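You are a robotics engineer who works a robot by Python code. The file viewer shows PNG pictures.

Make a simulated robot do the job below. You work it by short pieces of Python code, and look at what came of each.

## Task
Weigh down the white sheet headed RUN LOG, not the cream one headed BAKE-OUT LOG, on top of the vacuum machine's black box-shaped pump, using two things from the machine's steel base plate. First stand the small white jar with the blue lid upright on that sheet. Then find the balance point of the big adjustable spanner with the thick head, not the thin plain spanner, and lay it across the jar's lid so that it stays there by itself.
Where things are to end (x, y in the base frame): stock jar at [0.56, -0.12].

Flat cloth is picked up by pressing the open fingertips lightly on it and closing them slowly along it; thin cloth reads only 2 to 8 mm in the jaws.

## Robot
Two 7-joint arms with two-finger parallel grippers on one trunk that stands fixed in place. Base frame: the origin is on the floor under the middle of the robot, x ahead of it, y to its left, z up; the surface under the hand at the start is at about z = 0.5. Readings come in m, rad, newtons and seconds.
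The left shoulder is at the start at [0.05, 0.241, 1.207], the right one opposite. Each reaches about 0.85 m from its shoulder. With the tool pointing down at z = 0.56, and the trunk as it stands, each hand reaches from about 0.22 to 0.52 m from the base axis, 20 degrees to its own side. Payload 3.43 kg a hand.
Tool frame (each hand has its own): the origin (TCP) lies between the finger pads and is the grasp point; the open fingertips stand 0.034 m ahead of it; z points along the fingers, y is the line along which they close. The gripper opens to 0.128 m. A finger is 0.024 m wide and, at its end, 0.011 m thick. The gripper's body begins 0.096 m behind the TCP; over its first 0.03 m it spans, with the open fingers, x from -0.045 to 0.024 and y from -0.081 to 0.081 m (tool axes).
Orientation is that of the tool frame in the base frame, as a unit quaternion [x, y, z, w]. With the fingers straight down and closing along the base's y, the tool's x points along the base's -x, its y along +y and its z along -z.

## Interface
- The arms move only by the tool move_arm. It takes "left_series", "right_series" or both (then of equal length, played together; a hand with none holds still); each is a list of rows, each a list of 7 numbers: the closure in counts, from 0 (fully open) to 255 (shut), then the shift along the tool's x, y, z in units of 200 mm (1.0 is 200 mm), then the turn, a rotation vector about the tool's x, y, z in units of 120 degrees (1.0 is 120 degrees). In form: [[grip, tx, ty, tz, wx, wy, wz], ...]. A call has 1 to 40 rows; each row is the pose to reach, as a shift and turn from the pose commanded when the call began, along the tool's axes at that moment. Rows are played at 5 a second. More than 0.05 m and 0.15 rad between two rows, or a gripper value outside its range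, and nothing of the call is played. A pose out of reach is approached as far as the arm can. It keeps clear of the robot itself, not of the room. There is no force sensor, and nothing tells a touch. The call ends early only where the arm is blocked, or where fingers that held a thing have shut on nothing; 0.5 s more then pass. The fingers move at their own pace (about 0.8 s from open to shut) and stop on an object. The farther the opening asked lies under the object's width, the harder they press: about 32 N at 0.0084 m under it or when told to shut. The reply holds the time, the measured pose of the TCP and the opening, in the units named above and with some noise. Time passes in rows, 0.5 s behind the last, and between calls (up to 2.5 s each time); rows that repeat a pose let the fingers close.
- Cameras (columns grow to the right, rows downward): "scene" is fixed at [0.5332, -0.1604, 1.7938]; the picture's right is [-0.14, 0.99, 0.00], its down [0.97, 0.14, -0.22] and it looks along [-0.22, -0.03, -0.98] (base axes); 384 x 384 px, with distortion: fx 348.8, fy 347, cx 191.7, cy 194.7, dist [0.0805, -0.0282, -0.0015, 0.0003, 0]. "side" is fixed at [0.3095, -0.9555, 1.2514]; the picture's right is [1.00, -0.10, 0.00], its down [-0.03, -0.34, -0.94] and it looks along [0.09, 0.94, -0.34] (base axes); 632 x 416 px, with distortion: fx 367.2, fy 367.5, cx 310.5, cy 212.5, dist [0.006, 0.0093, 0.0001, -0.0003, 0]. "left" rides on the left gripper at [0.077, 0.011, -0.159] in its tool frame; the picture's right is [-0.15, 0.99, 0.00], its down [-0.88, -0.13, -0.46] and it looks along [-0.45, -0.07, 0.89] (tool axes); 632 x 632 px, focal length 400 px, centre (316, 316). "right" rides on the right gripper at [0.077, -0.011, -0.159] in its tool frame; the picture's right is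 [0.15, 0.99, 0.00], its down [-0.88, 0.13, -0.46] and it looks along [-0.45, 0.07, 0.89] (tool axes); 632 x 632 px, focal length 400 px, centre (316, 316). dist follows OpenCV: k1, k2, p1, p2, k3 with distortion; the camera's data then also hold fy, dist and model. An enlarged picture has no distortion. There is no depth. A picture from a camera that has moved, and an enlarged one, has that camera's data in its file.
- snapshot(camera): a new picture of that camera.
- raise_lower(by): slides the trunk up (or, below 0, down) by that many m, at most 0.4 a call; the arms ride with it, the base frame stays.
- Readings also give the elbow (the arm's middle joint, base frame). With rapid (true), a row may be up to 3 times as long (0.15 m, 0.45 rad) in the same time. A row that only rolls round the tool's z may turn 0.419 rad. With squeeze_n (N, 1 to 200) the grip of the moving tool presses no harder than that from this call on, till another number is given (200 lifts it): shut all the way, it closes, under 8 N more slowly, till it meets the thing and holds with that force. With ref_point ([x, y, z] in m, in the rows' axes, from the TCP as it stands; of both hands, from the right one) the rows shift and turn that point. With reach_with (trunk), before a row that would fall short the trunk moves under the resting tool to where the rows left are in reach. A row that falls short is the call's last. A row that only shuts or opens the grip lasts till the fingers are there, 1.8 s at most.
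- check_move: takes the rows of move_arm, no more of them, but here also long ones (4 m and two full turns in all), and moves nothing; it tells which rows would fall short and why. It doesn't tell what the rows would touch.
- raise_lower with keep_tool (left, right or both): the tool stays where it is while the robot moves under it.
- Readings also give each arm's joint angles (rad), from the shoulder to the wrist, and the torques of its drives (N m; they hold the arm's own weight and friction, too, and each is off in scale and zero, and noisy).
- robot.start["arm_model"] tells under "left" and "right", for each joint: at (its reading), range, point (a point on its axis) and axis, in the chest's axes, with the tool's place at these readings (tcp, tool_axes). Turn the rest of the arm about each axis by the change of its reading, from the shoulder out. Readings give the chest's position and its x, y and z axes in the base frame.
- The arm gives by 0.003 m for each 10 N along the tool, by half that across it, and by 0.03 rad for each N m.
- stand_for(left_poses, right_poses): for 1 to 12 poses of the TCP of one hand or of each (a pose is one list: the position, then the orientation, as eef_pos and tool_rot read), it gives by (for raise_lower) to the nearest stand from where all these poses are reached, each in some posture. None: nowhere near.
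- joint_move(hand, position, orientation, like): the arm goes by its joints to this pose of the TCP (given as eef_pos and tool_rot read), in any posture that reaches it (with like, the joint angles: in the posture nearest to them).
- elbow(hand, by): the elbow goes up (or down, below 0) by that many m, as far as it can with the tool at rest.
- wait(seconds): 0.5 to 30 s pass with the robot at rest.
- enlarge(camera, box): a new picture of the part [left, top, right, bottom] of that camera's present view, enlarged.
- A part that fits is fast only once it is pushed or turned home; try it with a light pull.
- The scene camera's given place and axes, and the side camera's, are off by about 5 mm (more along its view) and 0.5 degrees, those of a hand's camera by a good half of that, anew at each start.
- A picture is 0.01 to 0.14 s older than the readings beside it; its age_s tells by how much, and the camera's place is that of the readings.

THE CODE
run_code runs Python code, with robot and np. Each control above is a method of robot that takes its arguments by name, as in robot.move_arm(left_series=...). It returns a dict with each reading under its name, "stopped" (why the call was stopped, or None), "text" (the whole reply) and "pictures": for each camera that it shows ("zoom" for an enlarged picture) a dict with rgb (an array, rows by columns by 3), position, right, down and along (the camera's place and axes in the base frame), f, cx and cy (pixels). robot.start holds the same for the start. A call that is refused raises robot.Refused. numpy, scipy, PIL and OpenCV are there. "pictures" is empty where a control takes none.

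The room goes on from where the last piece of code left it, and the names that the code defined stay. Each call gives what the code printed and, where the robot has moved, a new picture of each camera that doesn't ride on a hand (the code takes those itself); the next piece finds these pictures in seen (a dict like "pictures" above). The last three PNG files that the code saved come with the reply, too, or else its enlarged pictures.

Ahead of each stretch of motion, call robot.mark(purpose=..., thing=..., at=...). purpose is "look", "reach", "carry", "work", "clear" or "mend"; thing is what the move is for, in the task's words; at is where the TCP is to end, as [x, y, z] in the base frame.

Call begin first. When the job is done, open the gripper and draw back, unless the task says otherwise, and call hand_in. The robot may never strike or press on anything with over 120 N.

Request:
begin()

```text
The code runs in /workdir/runs/start0.
t: 0.0
left_eef_pos: [0.302, 0.0427, 1.2777]
left_tool_rot: [0.0, 1.0, -0.001, 0.0]
left_finger_gap: 0.1283
left_joint angles: [2.47, 0.346, -1.59, 1.651, -0.695, 1.765, -1.754]
left_joint torques: [9.59, 1.86, 4.49, -4.25, -0.08, -0.06, 0.18]
left_elbow: [0.2354, 0.3278, 1.4426]
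right_eef_pos: [0.3865, -0.3443, 1.2653]
right_tool_rot: [0.0, 1.0, 0.0, 0.0]
right_finger_gap: 0.1283
right_joint angles: [-0.234, 2.346, 0.627, 1.571, 2.342, -1.791, 0.435]
right_joint torques: [7.78, 6.32, 5.34, -3.45, -0.04, -0.07, 0.03]
right_elbow: [0.1166, -0.455, 1.423]
trunk travel left (down, up): [-0.379, 0.022]
chest position: [-0.0001, 0.0005, 1.2072]
chest axes: [[1.0, 0.0, 0.0], [0.0, 1.0, 0.0], [0.0, 0.0, 1.0]]
at 0 s; pictures: scene, side
```

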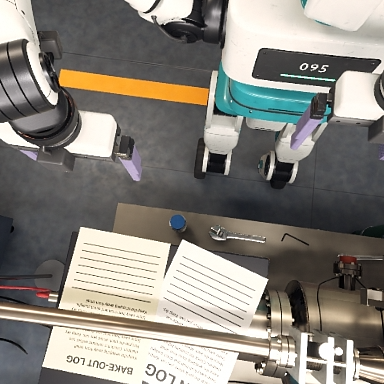

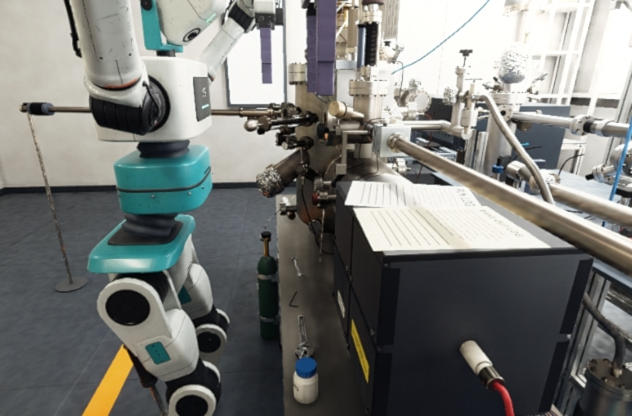

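```python
from PIL import Image
import json
s=robot.start
print({k:v for k,v in s.items() if k not in('pictures','text')})
def save(p,n): Image.fromarray(np.asarray(p['rgb']).astype(np.uint8)).save(n)
z1=robot.enlarge(camera='scene',box=[150,180,330,300]); 
for k,p in z1['pictures'].items(): print(k,{a:b for a,b in p.items() if a!='rgb'},p['rgb'].shape)
save(z1['pictures']['zoom'],'a.png')
z2=robot.enlarge(camera='scene',box=[30,190,290,384]); save(z2['pictures']['zoom'],'b.png')
z3=robot.enlarge(camera='side',box=[240,236,420,416]); save(z3['pictures']['zoom'],'c.png')
```

```text
{'stopped': None, 't': 0.0, 'left_eef_pos': [0.302, 0.0427, 1.2777], 'left_tool_rot': [0.0, 1.0, -0.001, 0.0], 'left_finger_gap': 0.1283, 'left_joint angles': [2.47, 0.346, -1.59, 1.651, -0.695, 1.765, -1.754], 'left_joint torques': [9.59, 1.86, 4.49, -4.25, -0.08, -0.06, 0.18], 'left_elbow': [0.2354, 0.3278, 1.4426], 'right_eef_pos': [0.3865, -0.3443, 1.2653], 'right_tool_rot': [0.0, 1.0, 0.0, 0.0], 'right_finger_gap': 0.1283, 'right_joint angles': [-0.234, 2.346, 0.627, 1.571, 2.342, -1.791, 0.435], 'right_joint torques': [7.78, 6.32, 5.34, -3.45, -0.04, -0.07, 0.03], 'right_elbow': [0.1166, -0.455, 1.423], 'trunk travel left (down, up)': [-0.379, 0.022], 'chest position': [-0.0001, 0.0005, 1.2072], 'chest axes': [[1.0, 0.0, 0.0], [0.0, 1.0, 0.0], [0.0, 0.0, 1.0]], 'arm_model': {'left': {'at': [2.46947, 0.3461, -1.59087, 1.65038, -0.69499, 1.764, -1.75353], 'range': [[-1.15192, 2.96706], [-0.40143, 2.56563], [-2.56563, 2.56563], [0.03491, 2.51327], [-2.86234, 2.86234], [-2.00713, 2.00713], [-3.00197, 3.00197]], 'point': [[0.05, 0.1767, 0.0], [0.05, 0.2411, 0.0], [0.1045, 0.2727, 0.0685], [0.2361, 0.3275, 0.2332], [0.2654, 0.2402, 0.2669], [0.302, 0.0434, 0.3064], [0.3021, 0.0434, 0.2514]],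 'axis': [[0.0, -1.0, 0.0], [-0.7825, 0.0, 0.6227], [-0.5857, -0.3393, -0.7361], [0.7781, 0.0188, -0.6279], [-0.1796, 0.9645, -0.1937], [0.9831, 0.1832, 0.0005], [-0.0008, 0.0016, 1.0]], 'slides': [False, False, False, False, False, False, False], 'tcp': [0.3022, 0.0431, 0.0704], 'tool_axes': [[-1.0, -0.0015, -0.0008], [-0.0015, 1.0, -0.0016], [0.0008, -0.0016, -1.0]]}, 'right': {'at': [-0.23422, 2.3459, 0.62605, 1.57167, 2.34293, -1.79088, 0.43424], 'range': [[-1.15192, 2.96706], [-0.40143, 2.56563], [-2.56563, 2.56563], [0.03491, 2.51327], [-2.86234, 2.86234], [-2.00713, 2.00713], [-3.00197, 3.00197]], 'point': [[0.05, -0.1768, 0.0], [0.05, -0.2412, 0.0], [0.0651, -0.3076, 0.0633], [0.1181, -0.4544, 0.2154], [0.2063, -0.4293, 0.25], [0.3869, -0.3455, 0.2945], [0.3869, -0.3455, 0.2395]], 'axis': [[0.0, -1.0, 0.0], [-0.9727, 0.0, 0.2322], [0.1625, -0.7144, 0.6806], [-0.4355, 0.5671, 0.6991], [0.8853, 0.4106, 0.2184], [0.4207, -0.9072, 0.0], [0.0001, 0.0, -1.0]], 'slides': [False, False, False, False, False, False, False], 'tcp': [0.3869, -0.3455, 0.0585], 'tool_axes': [[-1.0, 0.0, -0.0001], [0.0, 1.0, 0.0], [0.0001, 0.0, -1.0]]}}}
zoom {'position': array([ 0.5332, -0.1604,  1.7938]), 'right': array([-0.1399,  0.9902,  0.    ]), 'down': array([ 0.9659,  0.1365, -0.2201]), 'along': array([-0.2179, -0.0308, -0.9755]), 'f': 751.3, 'cx': 89.7, 'cy': 94.5, 'age_s': 0.107} (384, 384, 3)
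at 0 s; pictures: a.png, b.png, c.png
```

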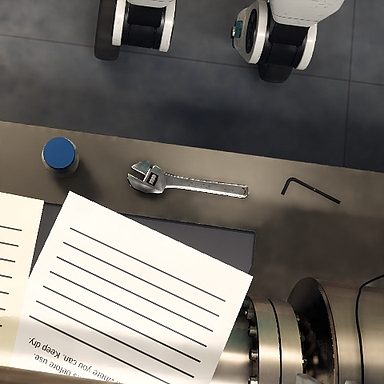

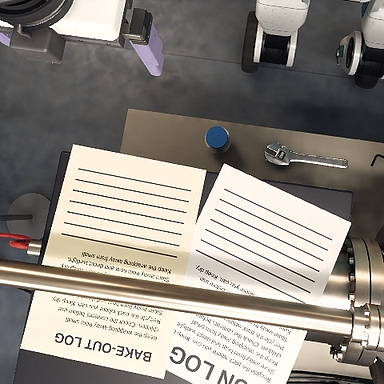

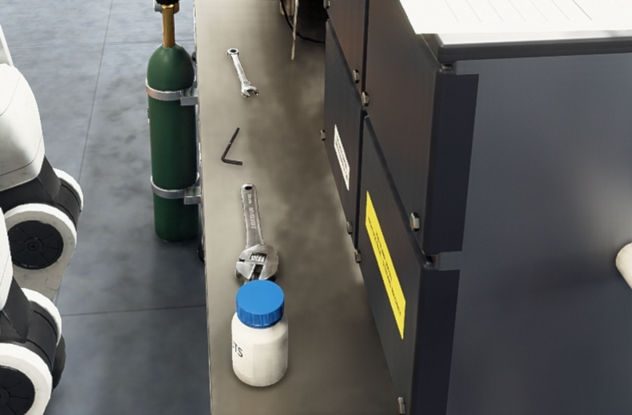

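```python
import cv2
def ray(p,u,v):
    if 'dist' in p and p.get('dist') is not None:
        K=np.array([[p['f'],0,p['cx']],[0,p.get('fy',p['f']),p['cy']],[0,0,1]],float)
        x,y=cv2.undistortPoints(np.array([[[u,v]]],float),K,np.array(p['dist'],float))[0,0]
    else:
        x,y=(u-p['cx'])/p['f'],(v-p['cy'])/p['f']
    d=np.array(p['along'])+x*np.array(p['right'])+y*np.array(p['down'])
    return np.array(p['position']),d/np.linalg.norm(d)
def onz(p,u,v,z):
    o,d=ray(p,u,v); return o+d*(z-o[2])/d[2]
def tri(*obs):
    A=np.zeros((3,3));b=np.zeros(3);rs=[]
    for p,u,v in obs:
        o,d=ray(p,u,v);M=np.eye(3)-np.outer(d,d);A+=M;b+=M@o;rs.append((o,M))
    X=np.linalg.solve(A,b);return X,[round(float(np.linalg.norm(M@(X-o))),4) for o,M in rs]
def proj(p,X):
    d=np.array(X)-np.array(p['position']);z=d@np.array(p['along'])
    x,y=d@np.array(p['right'])/z,d@np.array(p['down'])/z
    if p.get('dist') is not None:
        k1,k2,p1,p2,k3=p['dist'];r=x*x+y*y;s=1+k1*r+k2*r*r+k3*r**3
        x,y=x*s+2*p1*x*y+p2*(r+2*x*x),y*s+p1*(r+2*y*y)+2*p2*x*y
    return np.array([p['cx']+p['f']*x,p['cy']+p.get('fy',p['f'])*y])
def zoom(cam,box,name=None,scale=1):
    p=robot.enlarge(camera=cam,box=[int(b) for b in box])['pictures']['zoom']
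    if name:
        im=Image.fromarray(np.asarray(p['rgb']).astype(np.uint8))
        if scale!=1: im=im.resize((int(im.width*scale),int(im.height*scale)),Image.LANCZOS)
        im.save(name)
    return p
np.set_printoptions(precision=4,suppress=True)
A=zoom('scene',[160,192,280,282],'a.png',2)
B=zoom('side',[270,300,340,416],'b.png',2)
C=zoom('side',[320,150,560,290],'c.png',2)
for p in (A,B,C): print({a:b for a,b in p.items() if a!='rgb'},p['rgb'].shape)
print({a:b for a,b in s['pictures']['scene'].items() if a!='rgb'})
```

```text
{'position': array([ 0.5332, -0.1604,  1.7938]), 'right': array([-0.1399,  0.9902,  0.    ]), 'down': array([ 0.9659,  0.1365, -0.2201]), 'along': array([-0.2179, -0.0308, -0.9755]), 'f': 1121.1, 'cx': 101.7, 'cy': 55.9, 'age_s': 0.107} (384, 384, 3)
{'position': array([ 0.3095, -0.9555,  1.2514]), 'right': array([ 0.9951, -0.0993,  0.    ]), 'down': array([-0.0339, -0.3404, -0.9397]), 'along': array([ 0.0933,  0.935 , -0.342 ]), 'f': 1320.7, 'cx': 335.5, 'cy': -314.5, 'age_s': 0.089} (415, 632, 3)
{'position': array([ 0.3095, -0.9555,  1.2514]), 'right': array([ 0.9951, -0.0993,  0.    ]), 'down': array([-0.0339, -0.3404, -0.9397]), 'along': array([ 0.0933,  0.935 , -0.342 ]), 'f': 971.1, 'cx': -25.3, 'cy': 187.5, 'age_s': 0.089} (415, 632, 3)
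{'position': array([ 0.5332, -0.1604,  1.7938]), 'right': array([-0.1399,  0.9902,  0.    ]), 'down': array([ 0.9659,  0.1365, -0.2201]), 'along': array([-0.2179, -0.0308, -0.9755]), 'f': 348.8, 'cx': 191.7, 'cy': 194.7, 'fy': 347.0, 'dist': array([ 0.0805, -0.0282, -0.0015,  0.0003,  0.    ]), 'model': 'radial', 'age_s': 0.107}
at 0 s; pictures: a.png, b.png, c.png
```

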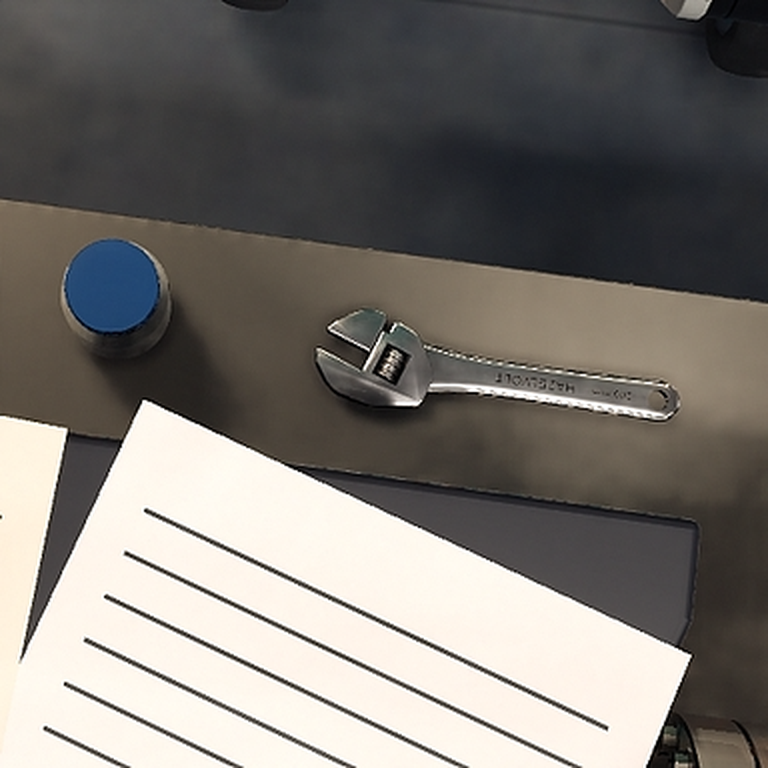

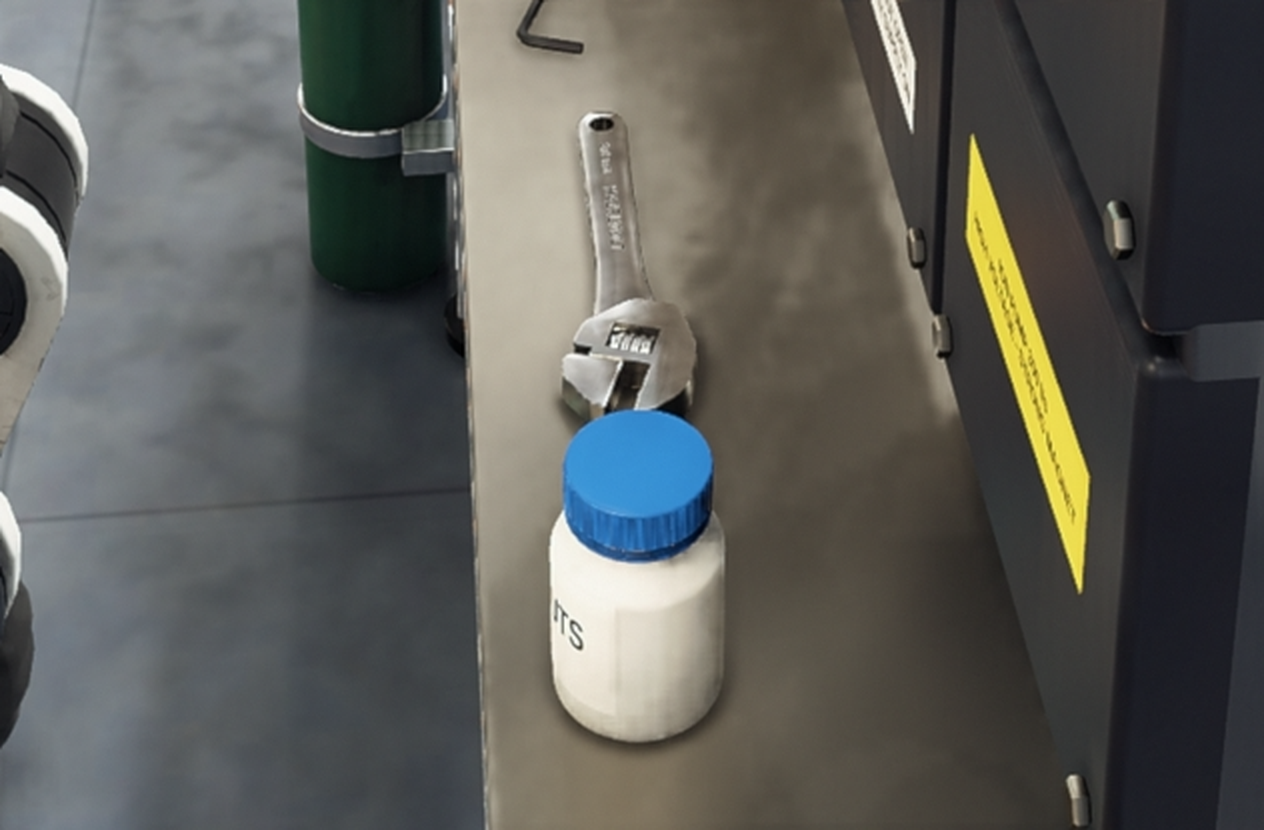

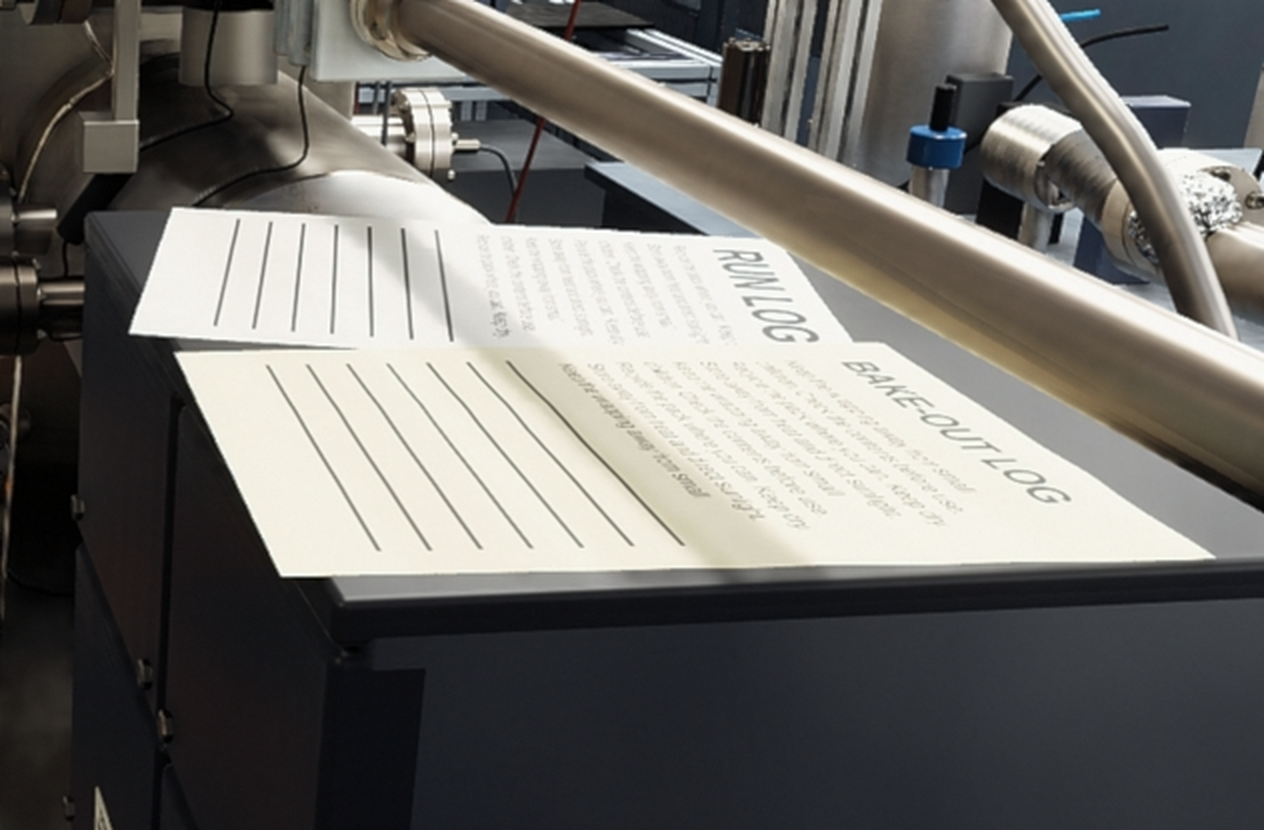

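```python
S0=s['pictures']['scene'];D0=s['pictures']['side']
print('lid',tri((A,112/2,285/2),(B,638/2,463/2)))
print('hole',tri((A,659/2,400/2),(B,601/2,124/2)))
print('worm',tri((A,391/2,362/2),(B,632/2,339/2)))
print('white corner near',tri((A,144/2,400/2),(C,130/2,333/2)))
print('white corner far',tri((A,691/2,656/2),(C,173/2,208/2)))
print('cream corner',tri((A,67/2,428/2),(C,175/2,353/2)))
print('pump corner',tri((A,699/2,521/2),(C,88/2,213/2)))
for z in (0.5,): 
    print('plate edge',onz(A,0,100,z),onz(A,384,150,z), onz(B,485/2,800/2,z),onz(B,455/2,10/2,z))
    print('pump foot',onz(B,1070/2,820/2,z),onz(B,850/2,20/2,z))
E=zoom('scene',[0,250,384,384],'a.png',2.5)
F=zoom('side',[300,60,632,300],'b.png',2)
G=zoom('side',[200,0,480,250],'c.png',2)
```

```text
lid (array([ 0.3682, -0.2343,  0.5897]), [0.0019, 0.0019])
hole (array([0.3779, 0.0814, 0.4997]), [0.0023, 0.0023])
worm (array([ 0.3789, -0.0743,  0.507 ]), [0.0025, 0.0025])
white corner near (array([ 0.4615, -0.1922,  0.9884]), [0.0006, 0.0006])
white corner far (array([0.5227, 0.0102, 0.9867]), [0.0004, 0.0004])
cream corner (array([ 0.4753, -0.218 ,  0.988 ]), [0.0007, 0.0007])
pump corner (array([0.4767, 0.0087, 0.9858]), [0.0013, 0.0013])
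plate edge [ 0.3134 -0.3119  0.5   ] [0.3092 0.139  0.5   ] [ 0.3138 -0.2859  0.5   ] [0.3144 0.1805 0.5   ]
pump foot [ 0.5067 -0.313   0.5   ] [0.5094 0.1523 0.5   ]
at 0 s; pictures: a.png, b.png, c.png
```

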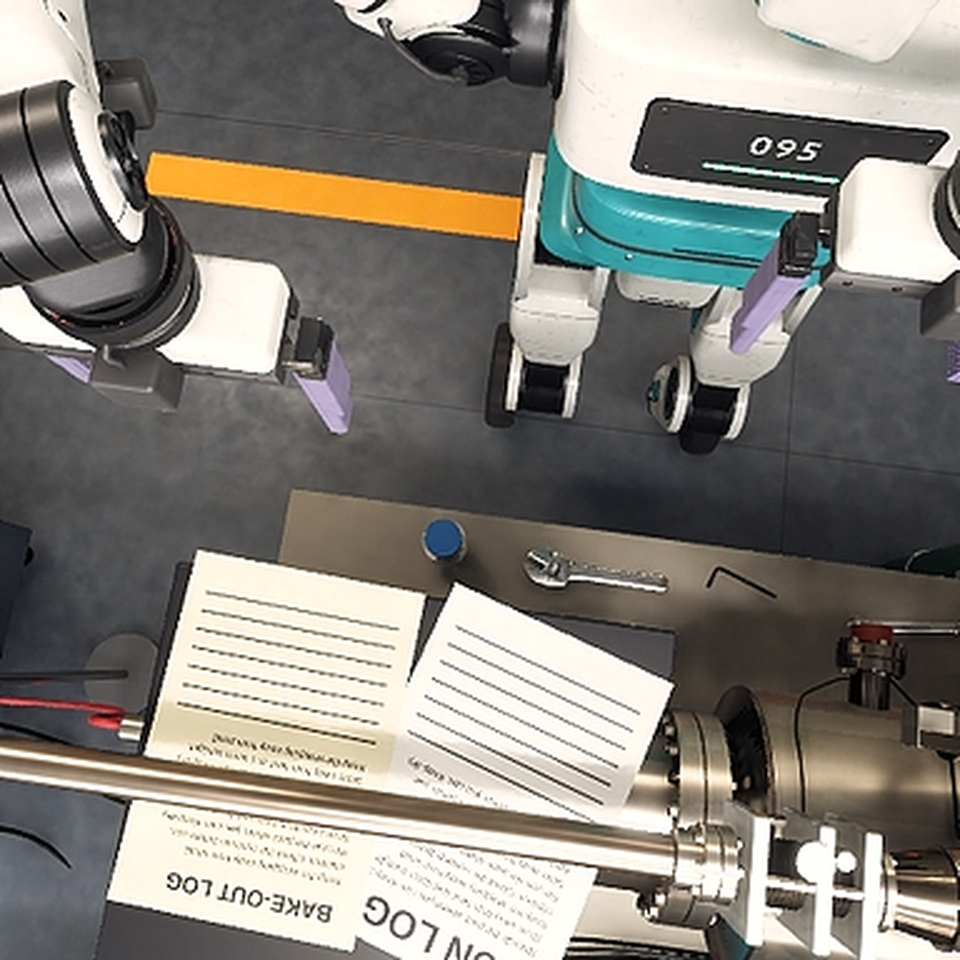

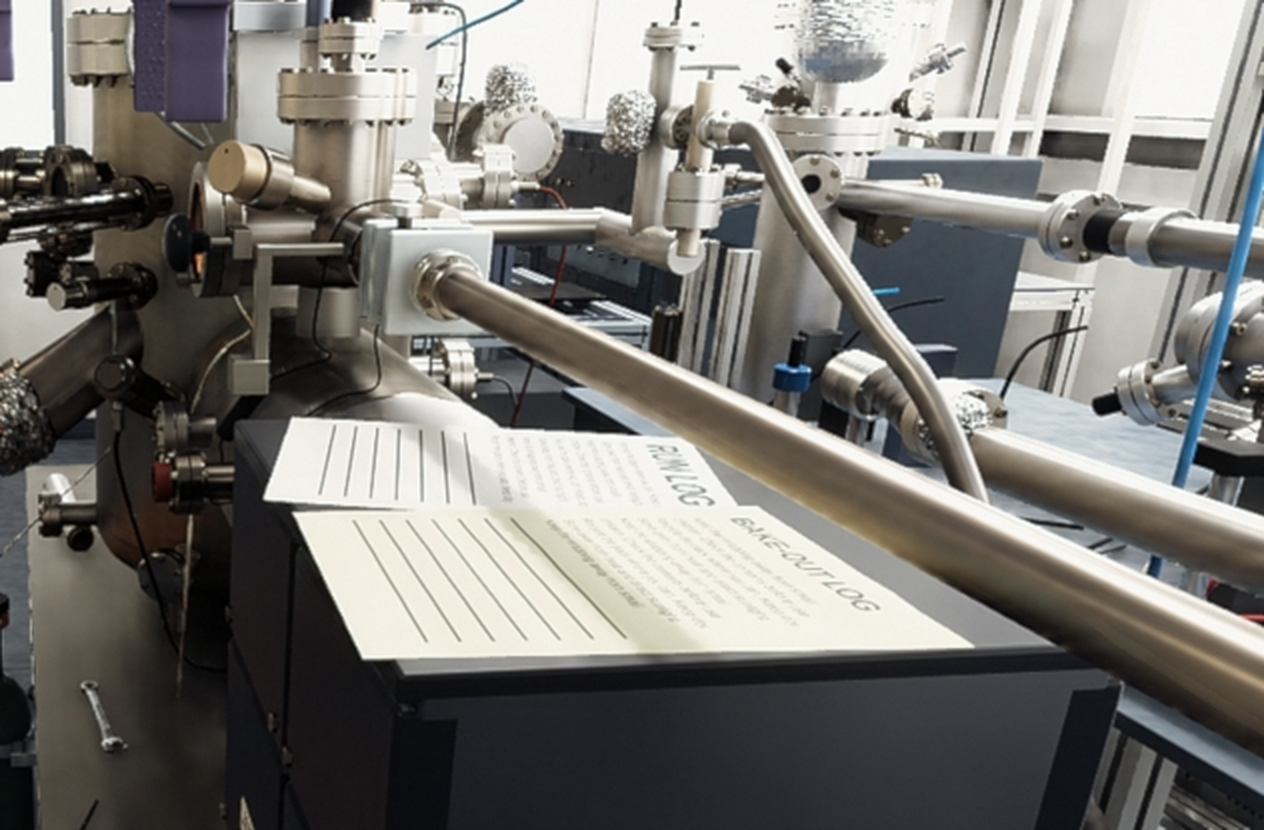

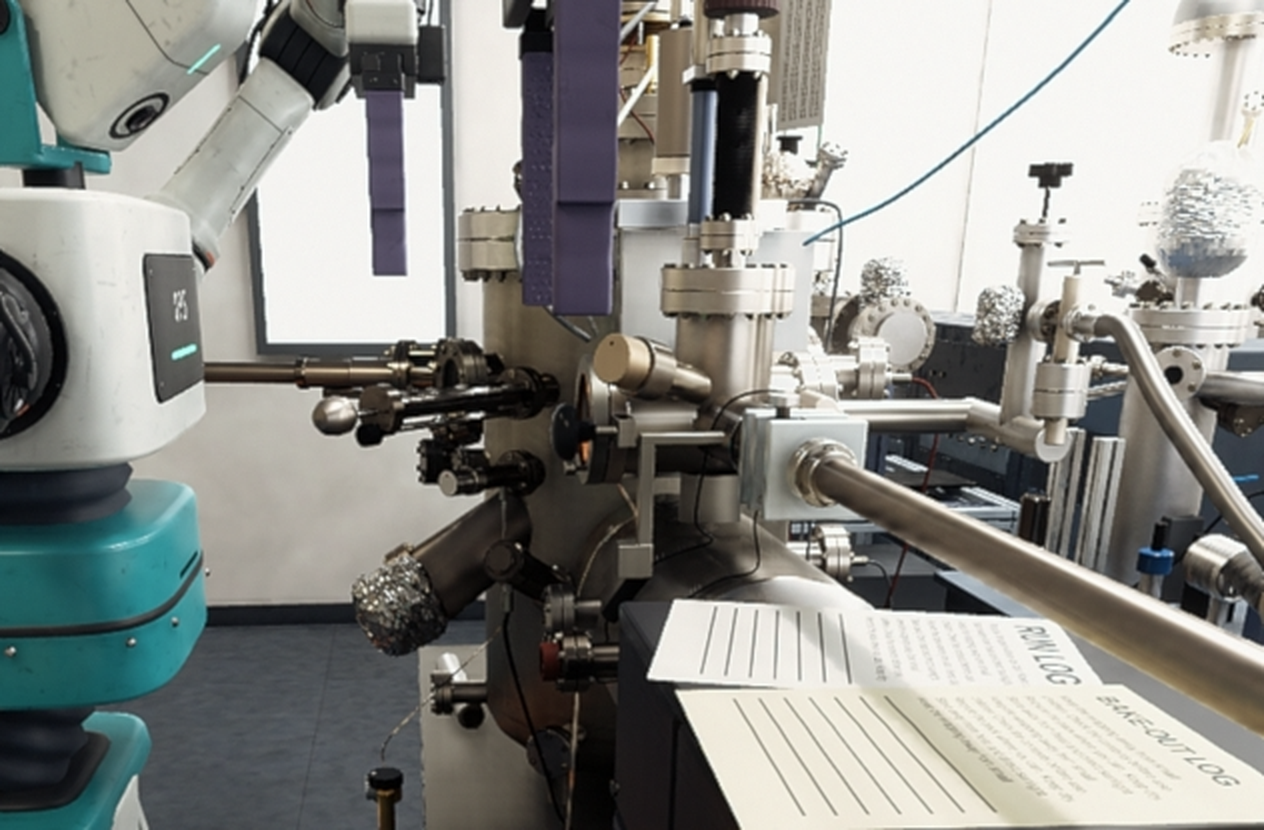

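```python
def plane(p,a,b):
    o,d1=ray(p,*a);_,d2=ray(p,*b);n=np.cross(d1,d2);n/=np.linalg.norm(n);return n,n@o
n1,c1=plane(E,(0,762/2.5),(670/2.5,852/2.5));n2,c2=plane(F,(450/2,288/2),(1264/2,690/2))
for y in(-0.5,-0.3,-0.12,0,0.05):
    X=np.linalg.solve(np.array([n1,n2,[0,1,0]]),[c1,c2,y]);print(X)
print('tube dia',np.linalg.norm(onz(E,400/2.5,793/2.5,1.11)-onz(E,395/2.5,840/2.5,1.11)))
print('lid dia',np.linalg.norm(onz(A,65/2,287/2,0.59)-onz(A,160/2,287/2,0.59)),np.linalg.norm(onz(B,564/2,465/2,0.59)-onz(B,713/2,465/2,0.59)))
print('body dia',np.linalg.norm(onz(B,550/2,560/2,0.555)-onz(B,726/2,560/2,0.555)))
print('target px',proj(E,[0.56,-0.12,0.987])*2.5)
print('spanner ends',onz(A,316/2,350/2,0.51),onz(A,682/2,402/2,0.505))
from scipy.spatial.transform import Rotation as R, Slerp
R0=R.from_quat([0,1,0,0])
def ori(yaw=0,pitch=0,roll=0):
    # pitch>0: fingers lean forward (+x); yaw about base z
    return R.from_euler('z',yaw,degrees=True)*R.from_euler('y',-pitch,degrees=True)*R.from_euler('x',roll,degrees=True)*R0
def pose(p,r): return list(map(float,p))+list(map(float,r.as_quat()))
for nm,ps in dict(jar=[pose([0.368,-0.234,0.56],ori())],jar30=[pose([0.368,-0.234,0.56],ori(0,30))],jar45=[pose([0.368,-0.234,0.56],ori(0,45))],place=[pose([0.56,-0.12,1.05],ori())],place30=[pose([0.56,-0.12,1.05],ori(0,30))],
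   both=[pose([0.368,-0.234,0.56],ori()),pose([0.56,-0.12,1.05],ori())],
   both30=[pose([0.368,-0.234,0.56],ori(0,30)),pose([0.56,-0.12,1.05],ori(0,30))],
   sp90=[pose([0.378,-0.04,0.535],ori(90))],spm90=[pose([0.378,-0.04,0.535],ori(-90))],
   sp90b=[pose([0.378,-0.04,0.535],ori(90)),pose([0.56,-0.12,1.12],ori(90))],spm90b=[pose([0.378,-0.04,0.535],ori(-90)),pose([0.56,-0.12,1.12],ori(-90))]).items():
    print(nm,'R',robot.stand_for(right_poses=ps)['text'])
    if nm.startswith('sp'): print(nm,'L',robot.stand_for(left_poses=ps)['text'])
L0=robot.snapshot(camera='left')['pictures']['left'];save(L0,'a.png')
R0p=robot.snapshot(camera='right')['pictures']['right'];save(R0p,'b.png')
SP=zoom('scene',[206,202,270,266],'c.png',3)
```

```text
[ 0.6516 -0.5     1.0865]
[ 0.6486 -0.3     1.087 ]
[ 0.6459 -0.12    1.0874]
[0.644  0.     1.0877]
[0.6433 0.05   1.0878]
tube dia 0.03214187605207504
lid dia 0.05138083921648405 0.05102684231268188
body dia 0.06065911679197138
target px [520.6784 707.049 ]
spanner ends [ 0.376  -0.1174  0.51  ] [0.3756 0.0941 0.505 ]
jar R by: -0.1
jar30 R by: 0.0
jar45 R by: -0.1
place R by: 0.0
place30 R by: 0.0
both R by: 0.0
both30 R by: 0.0
sp90 R by: -0.2
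sp90 L by: -0.2
spm90 R by: -0.2
spm90 L by: -0.2
sp90b R by: -0.1
sp90b L by: None
spm90b R by: -0.1
spm90b L by: None
at 0 s; pictures: scene, side, a.png, b.png, c.png
```

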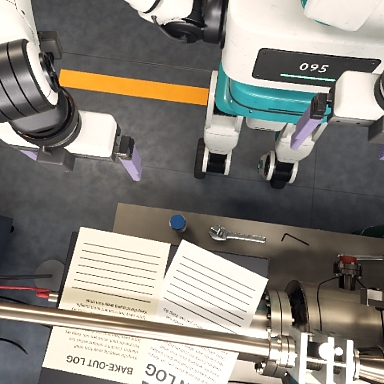

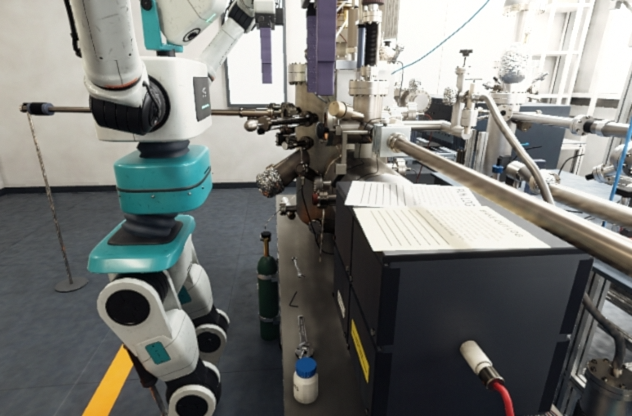

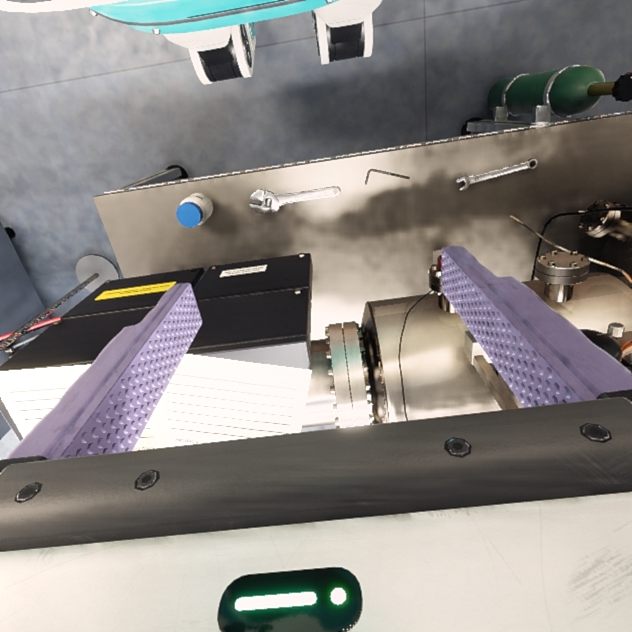

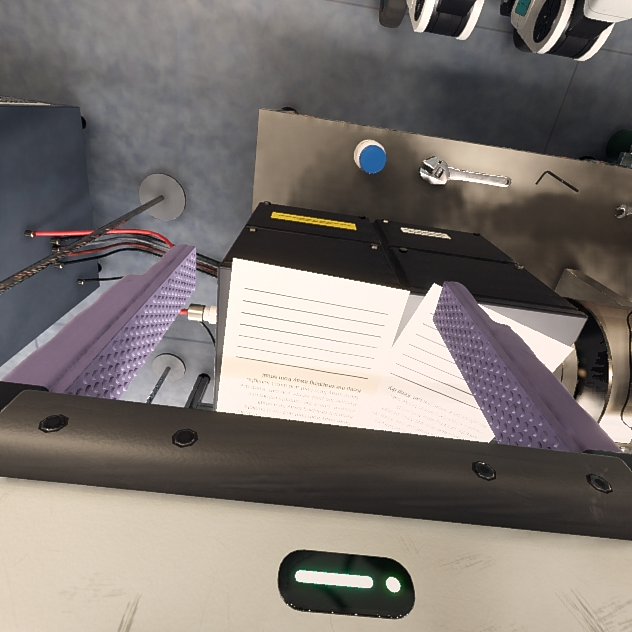

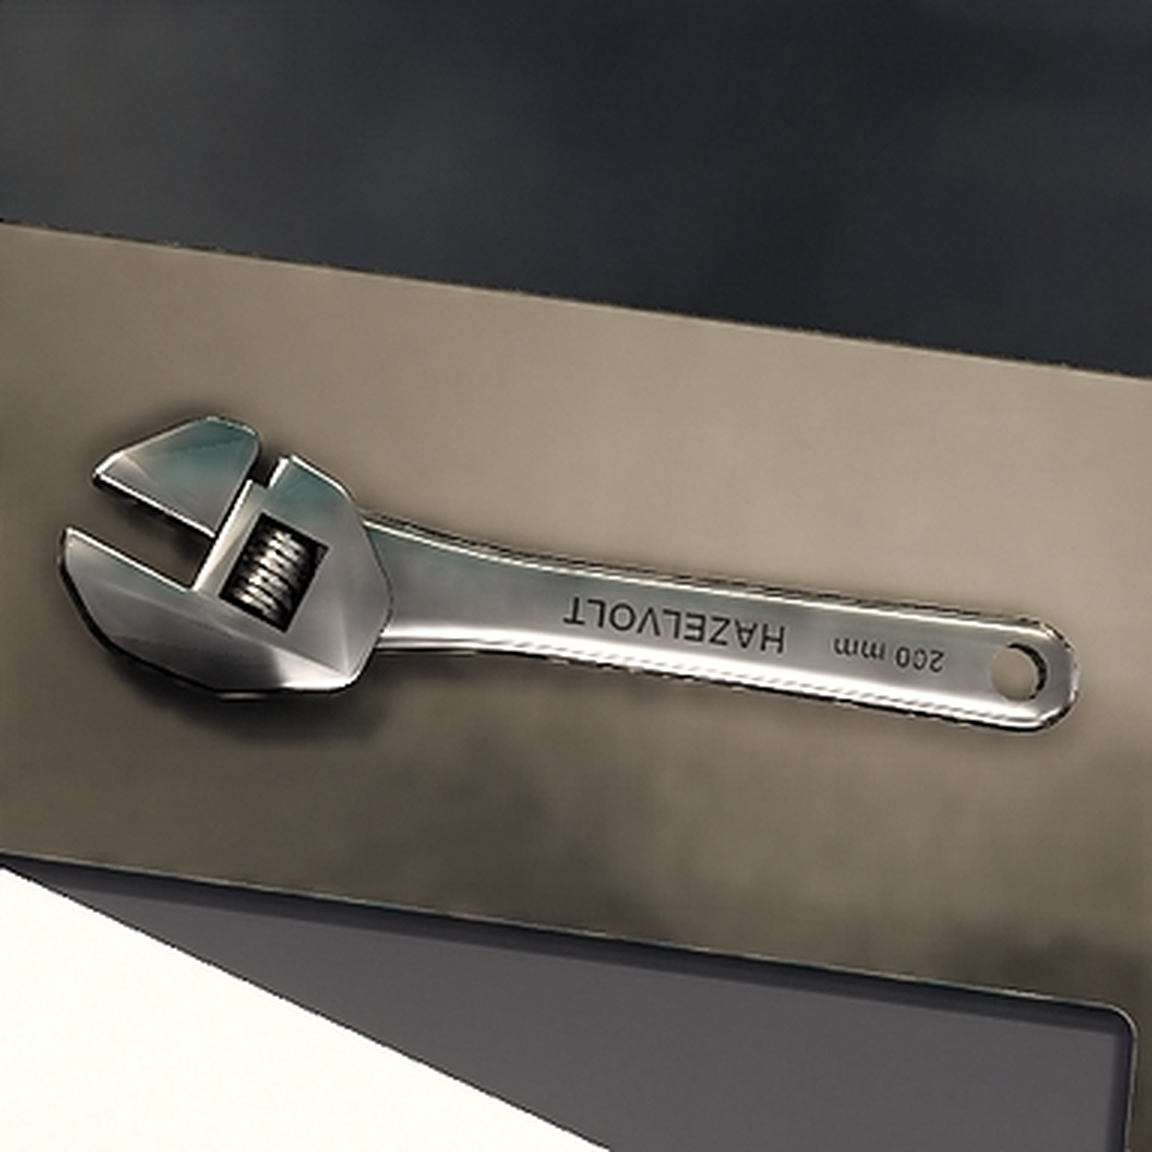

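```python
RZ=zoom('right',[345,85,520,260],'a.png',2)
LZ=zoom('left',[170,115,350,295],'b.png',2)
SZ=zoom('side',[270,305,340,375],'c.png',2.4)
rs=[robot.snapshot(camera='right') for i in range(8)]
print(rs[0]['text'])
for k in('right_eef_pos','right_joint torques','t'):
    if k in rs[0]: print(k,np.array([r[k] for r in rs]))
```

```text
taken
at 0 s; pictures: a.png, b.png, c.png
```

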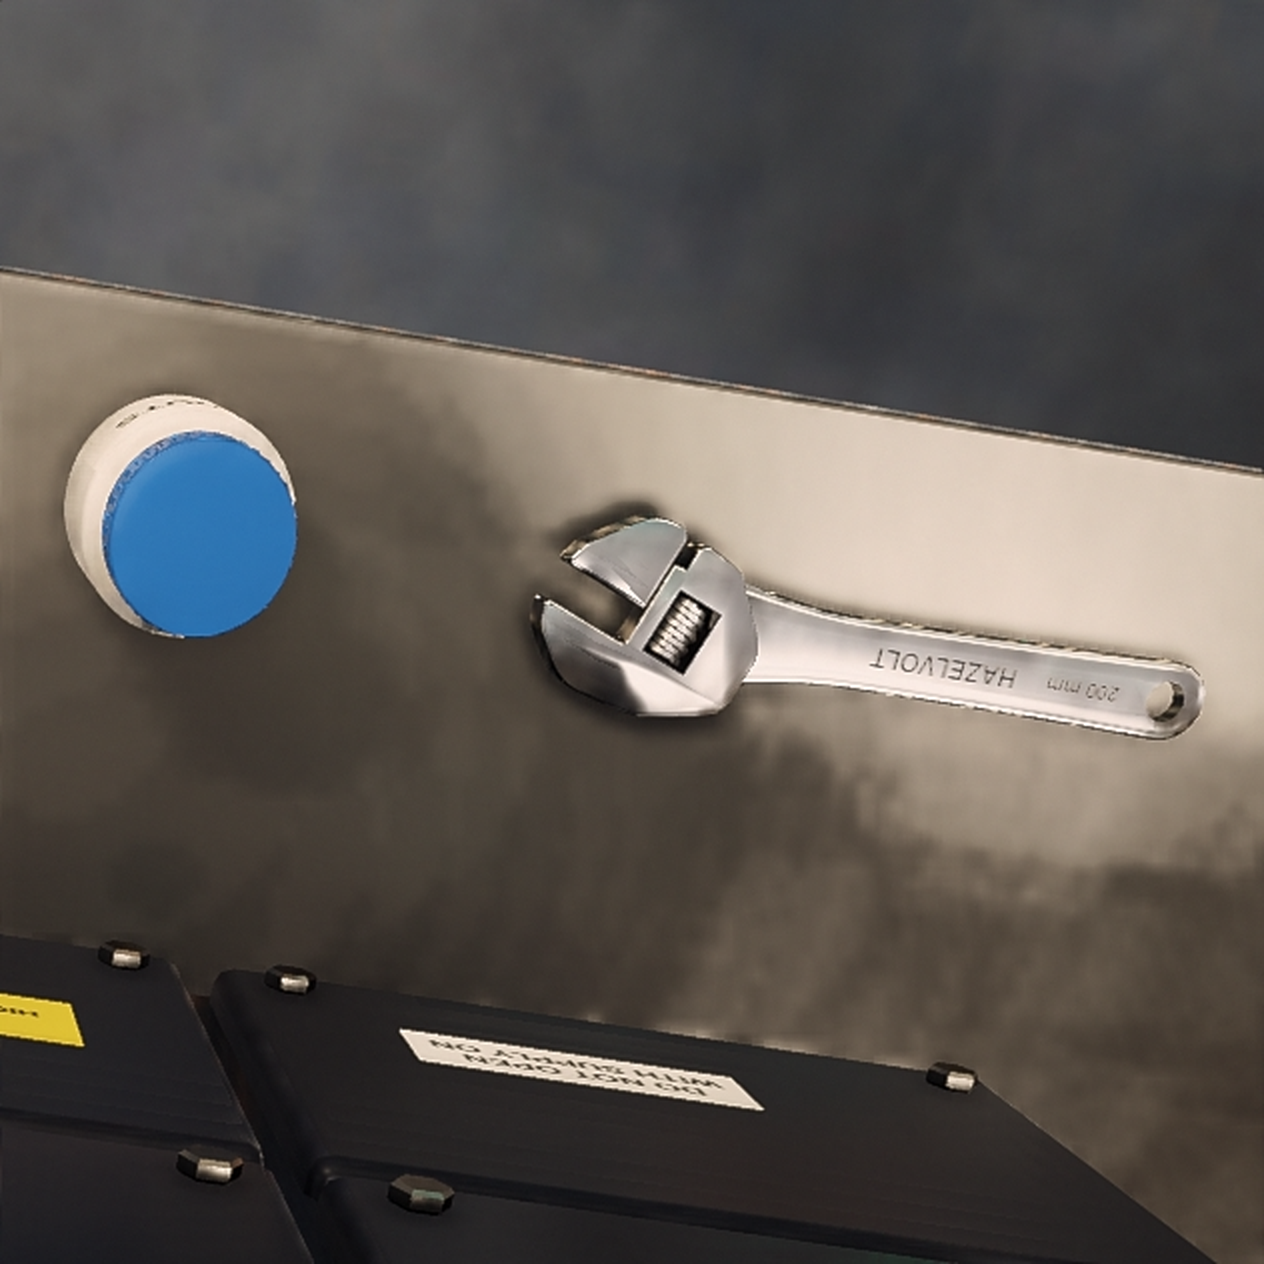

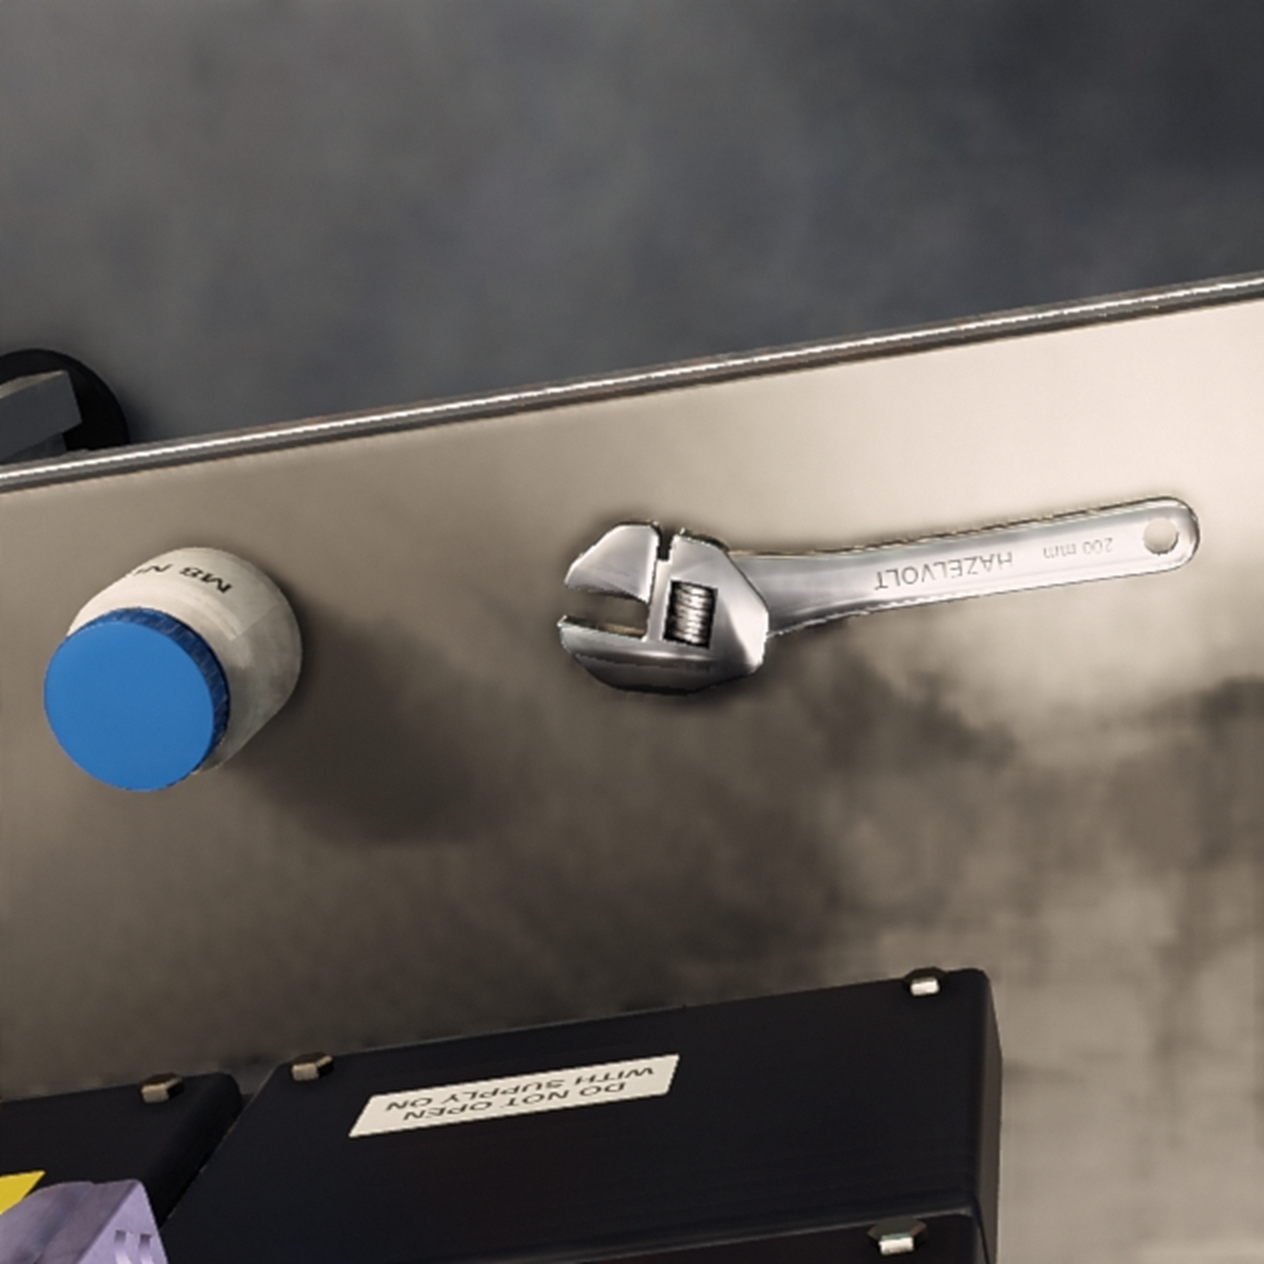

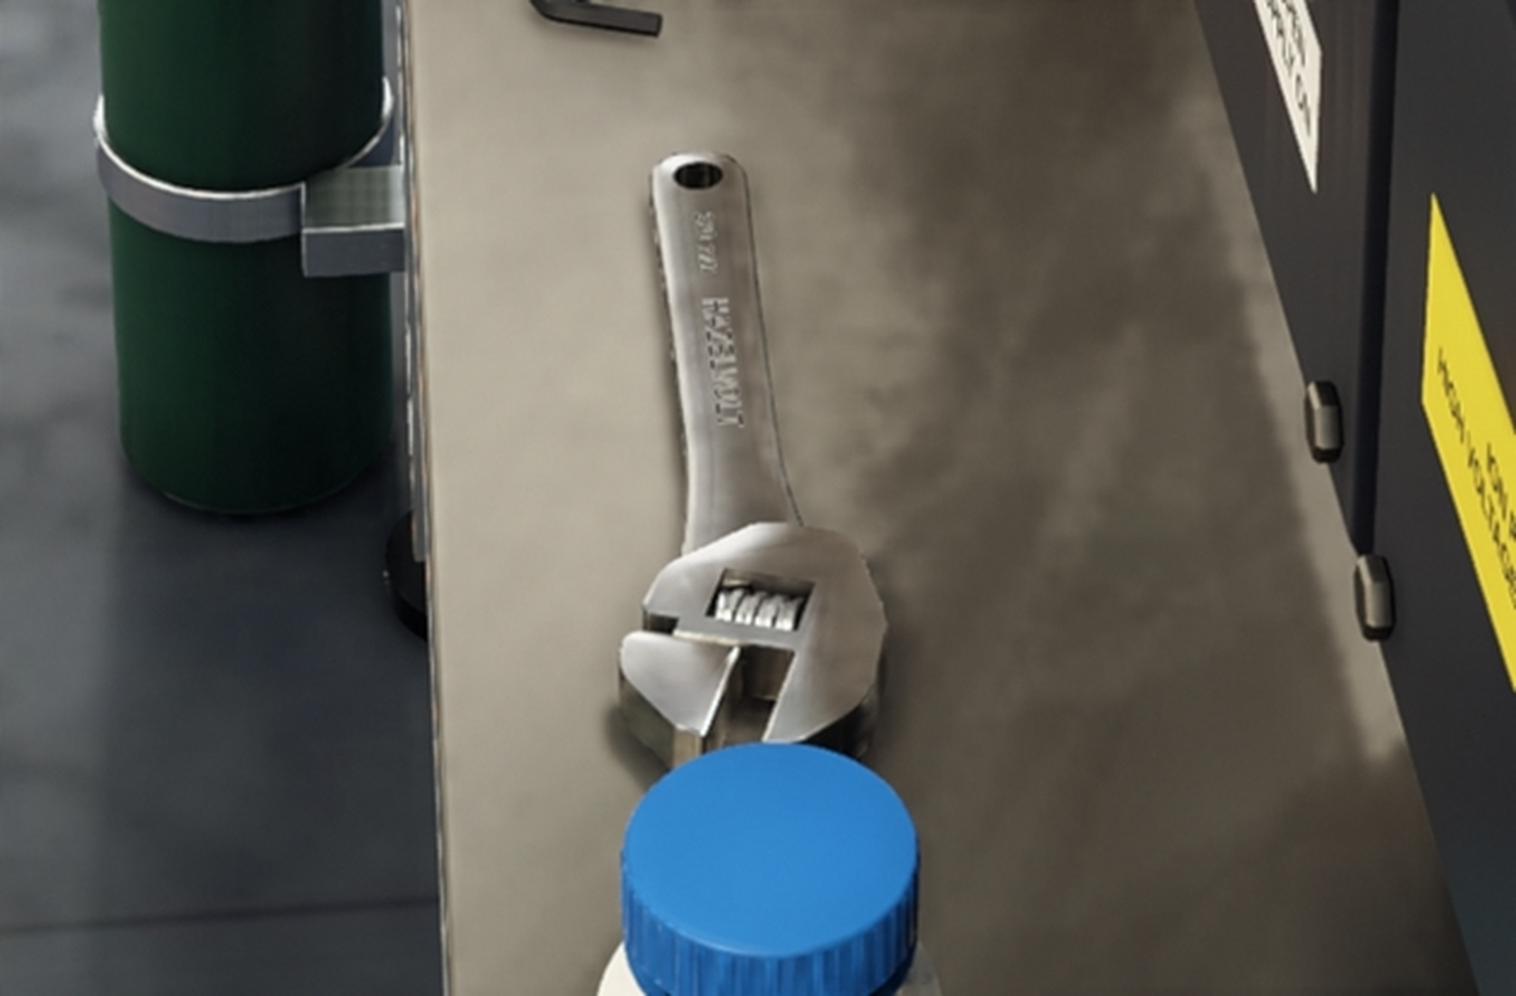

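```python
o_lid=[(A,112/2,285/2),(B,638/2,463/2),(RZ,203/2,539/2),(LZ,130/2,702/2)]
print('lid',tri(*o_lid),tri(*o_lid[2:]),tri(*o_lid[1:]))
o_hole=[(SP,1019/3,673/3),(SZ,698/2.4,174/2.4),(RZ,1166/2,702/2),(LZ,1161/2,536/2)]
print('hole',tri(*o_hole),tri(*o_hole[2:]))
o_w=[(SP,328/3,546/3),(SZ,723/2.4,569/2.4),(RZ,721/2,614/2),(LZ,717/2,586/2)]
print('win',tri(*o_w),tri(*o_w[2:]))
print('bolt',tri((RZ,955/2,1078/2),(LZ,925/2,983/2)),tri((RZ,292/2,983/2),(LZ,307/2,1070/2),(SZ,1318/2.4,420/2.4)))

cmd={'p':np.array([0.3868,-0.345,1.2657]),'r':R0,'g':0}
def path(wps,n,g=None,ease=True):
    """wps: list of (pos,rot); smooth curve through them, n rows"""
    from scipy.interpolate import PchipInterpolator
    P=np.array([cmd['p']]+[w[0] for w in wps],float);Rs=R.concatenate([cmd['r']]+[w[1] for w in wps])
    d=[max(np.linalg.norm(P[i+1]-P[i]),0.2*(Rs[i].inv()*Rs[i+1]).magnitude(),1e-6) for i in range(len(wps))]
    t=np.r_[0,np.cumsum(d)];t/=t[-1]
    u=np.arange(1,n+1)/n
    if ease:
        a=0.25;v=1/(1-a)
        u=np.where(u<a,v*u*u/(2*a),np.where(u>1-a,1-v*(1-u)**2/(2*a),v*(u-a/2)))
    u=np.clip(u,0,1)
    ps=PchipInterpolator(t,P)(u);rs=Slerp(t,Rs)(u)
    g=cmd['g'] if g is None else g
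    return [(ps[i],rs[i],cmd['g']+(g-cmd['g'])*min(1,(i+1)/max(1,n*0.6))) for i in range(n)]
def rows(tr):
    out=[]
    for p,r,g in tr:
        out.append([float(round(g))]+list(map(float,cmd['r'].inv().apply(np.array(p)-cmd['p'])/0.2))+list(map(float,(cmd['r'].inv()*r).as_rotvec()/np.radians(120))))
    return out
def steps(tr):
    ps=np.array([cmd['p']]+[t[0] for t in tr]);rs=[cmd['r']]+[t[1] for t in tr]
    return np.linalg.norm(np.diff(ps,axis=0),axis=1).max(),max((rs[i].inv()*rs[i+1]).magnitude() for i in range(len(tr)))
log=[]
def go(tr,**kw):
    r=robot.move_arm(right_series=rows(tr),**kw);log.append(r)
    if r['stopped'] is None: cmd.update(p=np.array(tr[-1][0],float),r=tr[-1][1],g=tr[-1][2])
    print(r['text']);print('cmd',cmd['p'],cmd['r'].as_quat(),'stopped',r['stopped'],list(r['pictures']))
    return r
tr=path([([0.368,-0.236,0.80],ori()),([0.368,-0.234,0.555],ori())],26)
print(steps(tr));print(robot.check_move(right_series=rows(tr))['text'])
full=[([0.368,-0.236,0.8],ori(),0),([0.368,-0.234,0.555],ori(),0),([0.38,-0.22,1.09],ori(),0),([0.56,-0.12,1.08],ori(),0),([0.56,-0.12,1.042],ori(),0),([0.56,-0.12,1.14],ori(),0),([0.37,-0.15,1.12],ori(10),0),([0.36,-0.1,0.8],ori(60),0),([0.378,-0.04,0.62],ori(90),0),([0.378,-0.04,0.534],ori(90),0),([0.37,-0.15,1.1],ori(90),0),([0.56,-0.12,1.15],ori(90),0),([0.56,-0.12,1.11],ori(90),0),([0.56,-0.12,1.18],ori(90),0)]
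print(robot.check_move(right_series=rows(full))['text'])
```

```text
lid (array([ 0.3725, -0.2362,  0.5951]), [0.0061, 0.0041, 0.0047, 0.0042]) (array([ 0.3759, -0.2362,  0.6011]), [0.0007, 0.0007]) (array([ 0.3744, -0.2372,  0.594 ]), [0.0049, 0.0035, 0.0025])
hole (array([0.3832, 0.076 , 0.508 ]), [0.0074, 0.005, 0.0042, 0.0061]) (array([0.3869, 0.0732, 0.5165]), [0.0003, 0.0003])
win (array([ 0.3775, -0.067 ,  0.5138]), [0.007, 0.0047, 0.0044, 0.0055]) (array([ 0.3812, -0.0685,  0.5217]), [0.0, 0.0])
bolt (array([ 0.4777, -0.0128,  0.6527]), [0.0004, 0.0004]) (array([ 0.4767, -0.198 ,  0.6456]), [0.0037, 0.0039, 0.0064])
(np.float64(0.03765317091809771), 0.0)
right hand would fall short: row 16, 17, 18, 19, 20, 21, 22, 23, 24, 25, 26 (row 16: joint 1, 2 at its end (1 is at the shoulder); short by 0.01 m and 0.0 rad; another posture of the arm reaches the last pose; with reach_with the robot looks for a place from which the rows are in reach)
right hand would fall short: row 1, 2, 3, 4, 5, 6, 7, 8, 9, 10, 11, 12, 13, 14 (row 1: joint 1, 2 at its end (1 is at the shoulder); short by 0.018 m and 0.0 rad; another posture of the arm reaches the last pose; with reach_with the robot looks for a place from which the rows are in reach)
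at 0 s; pictures: scene, side
```

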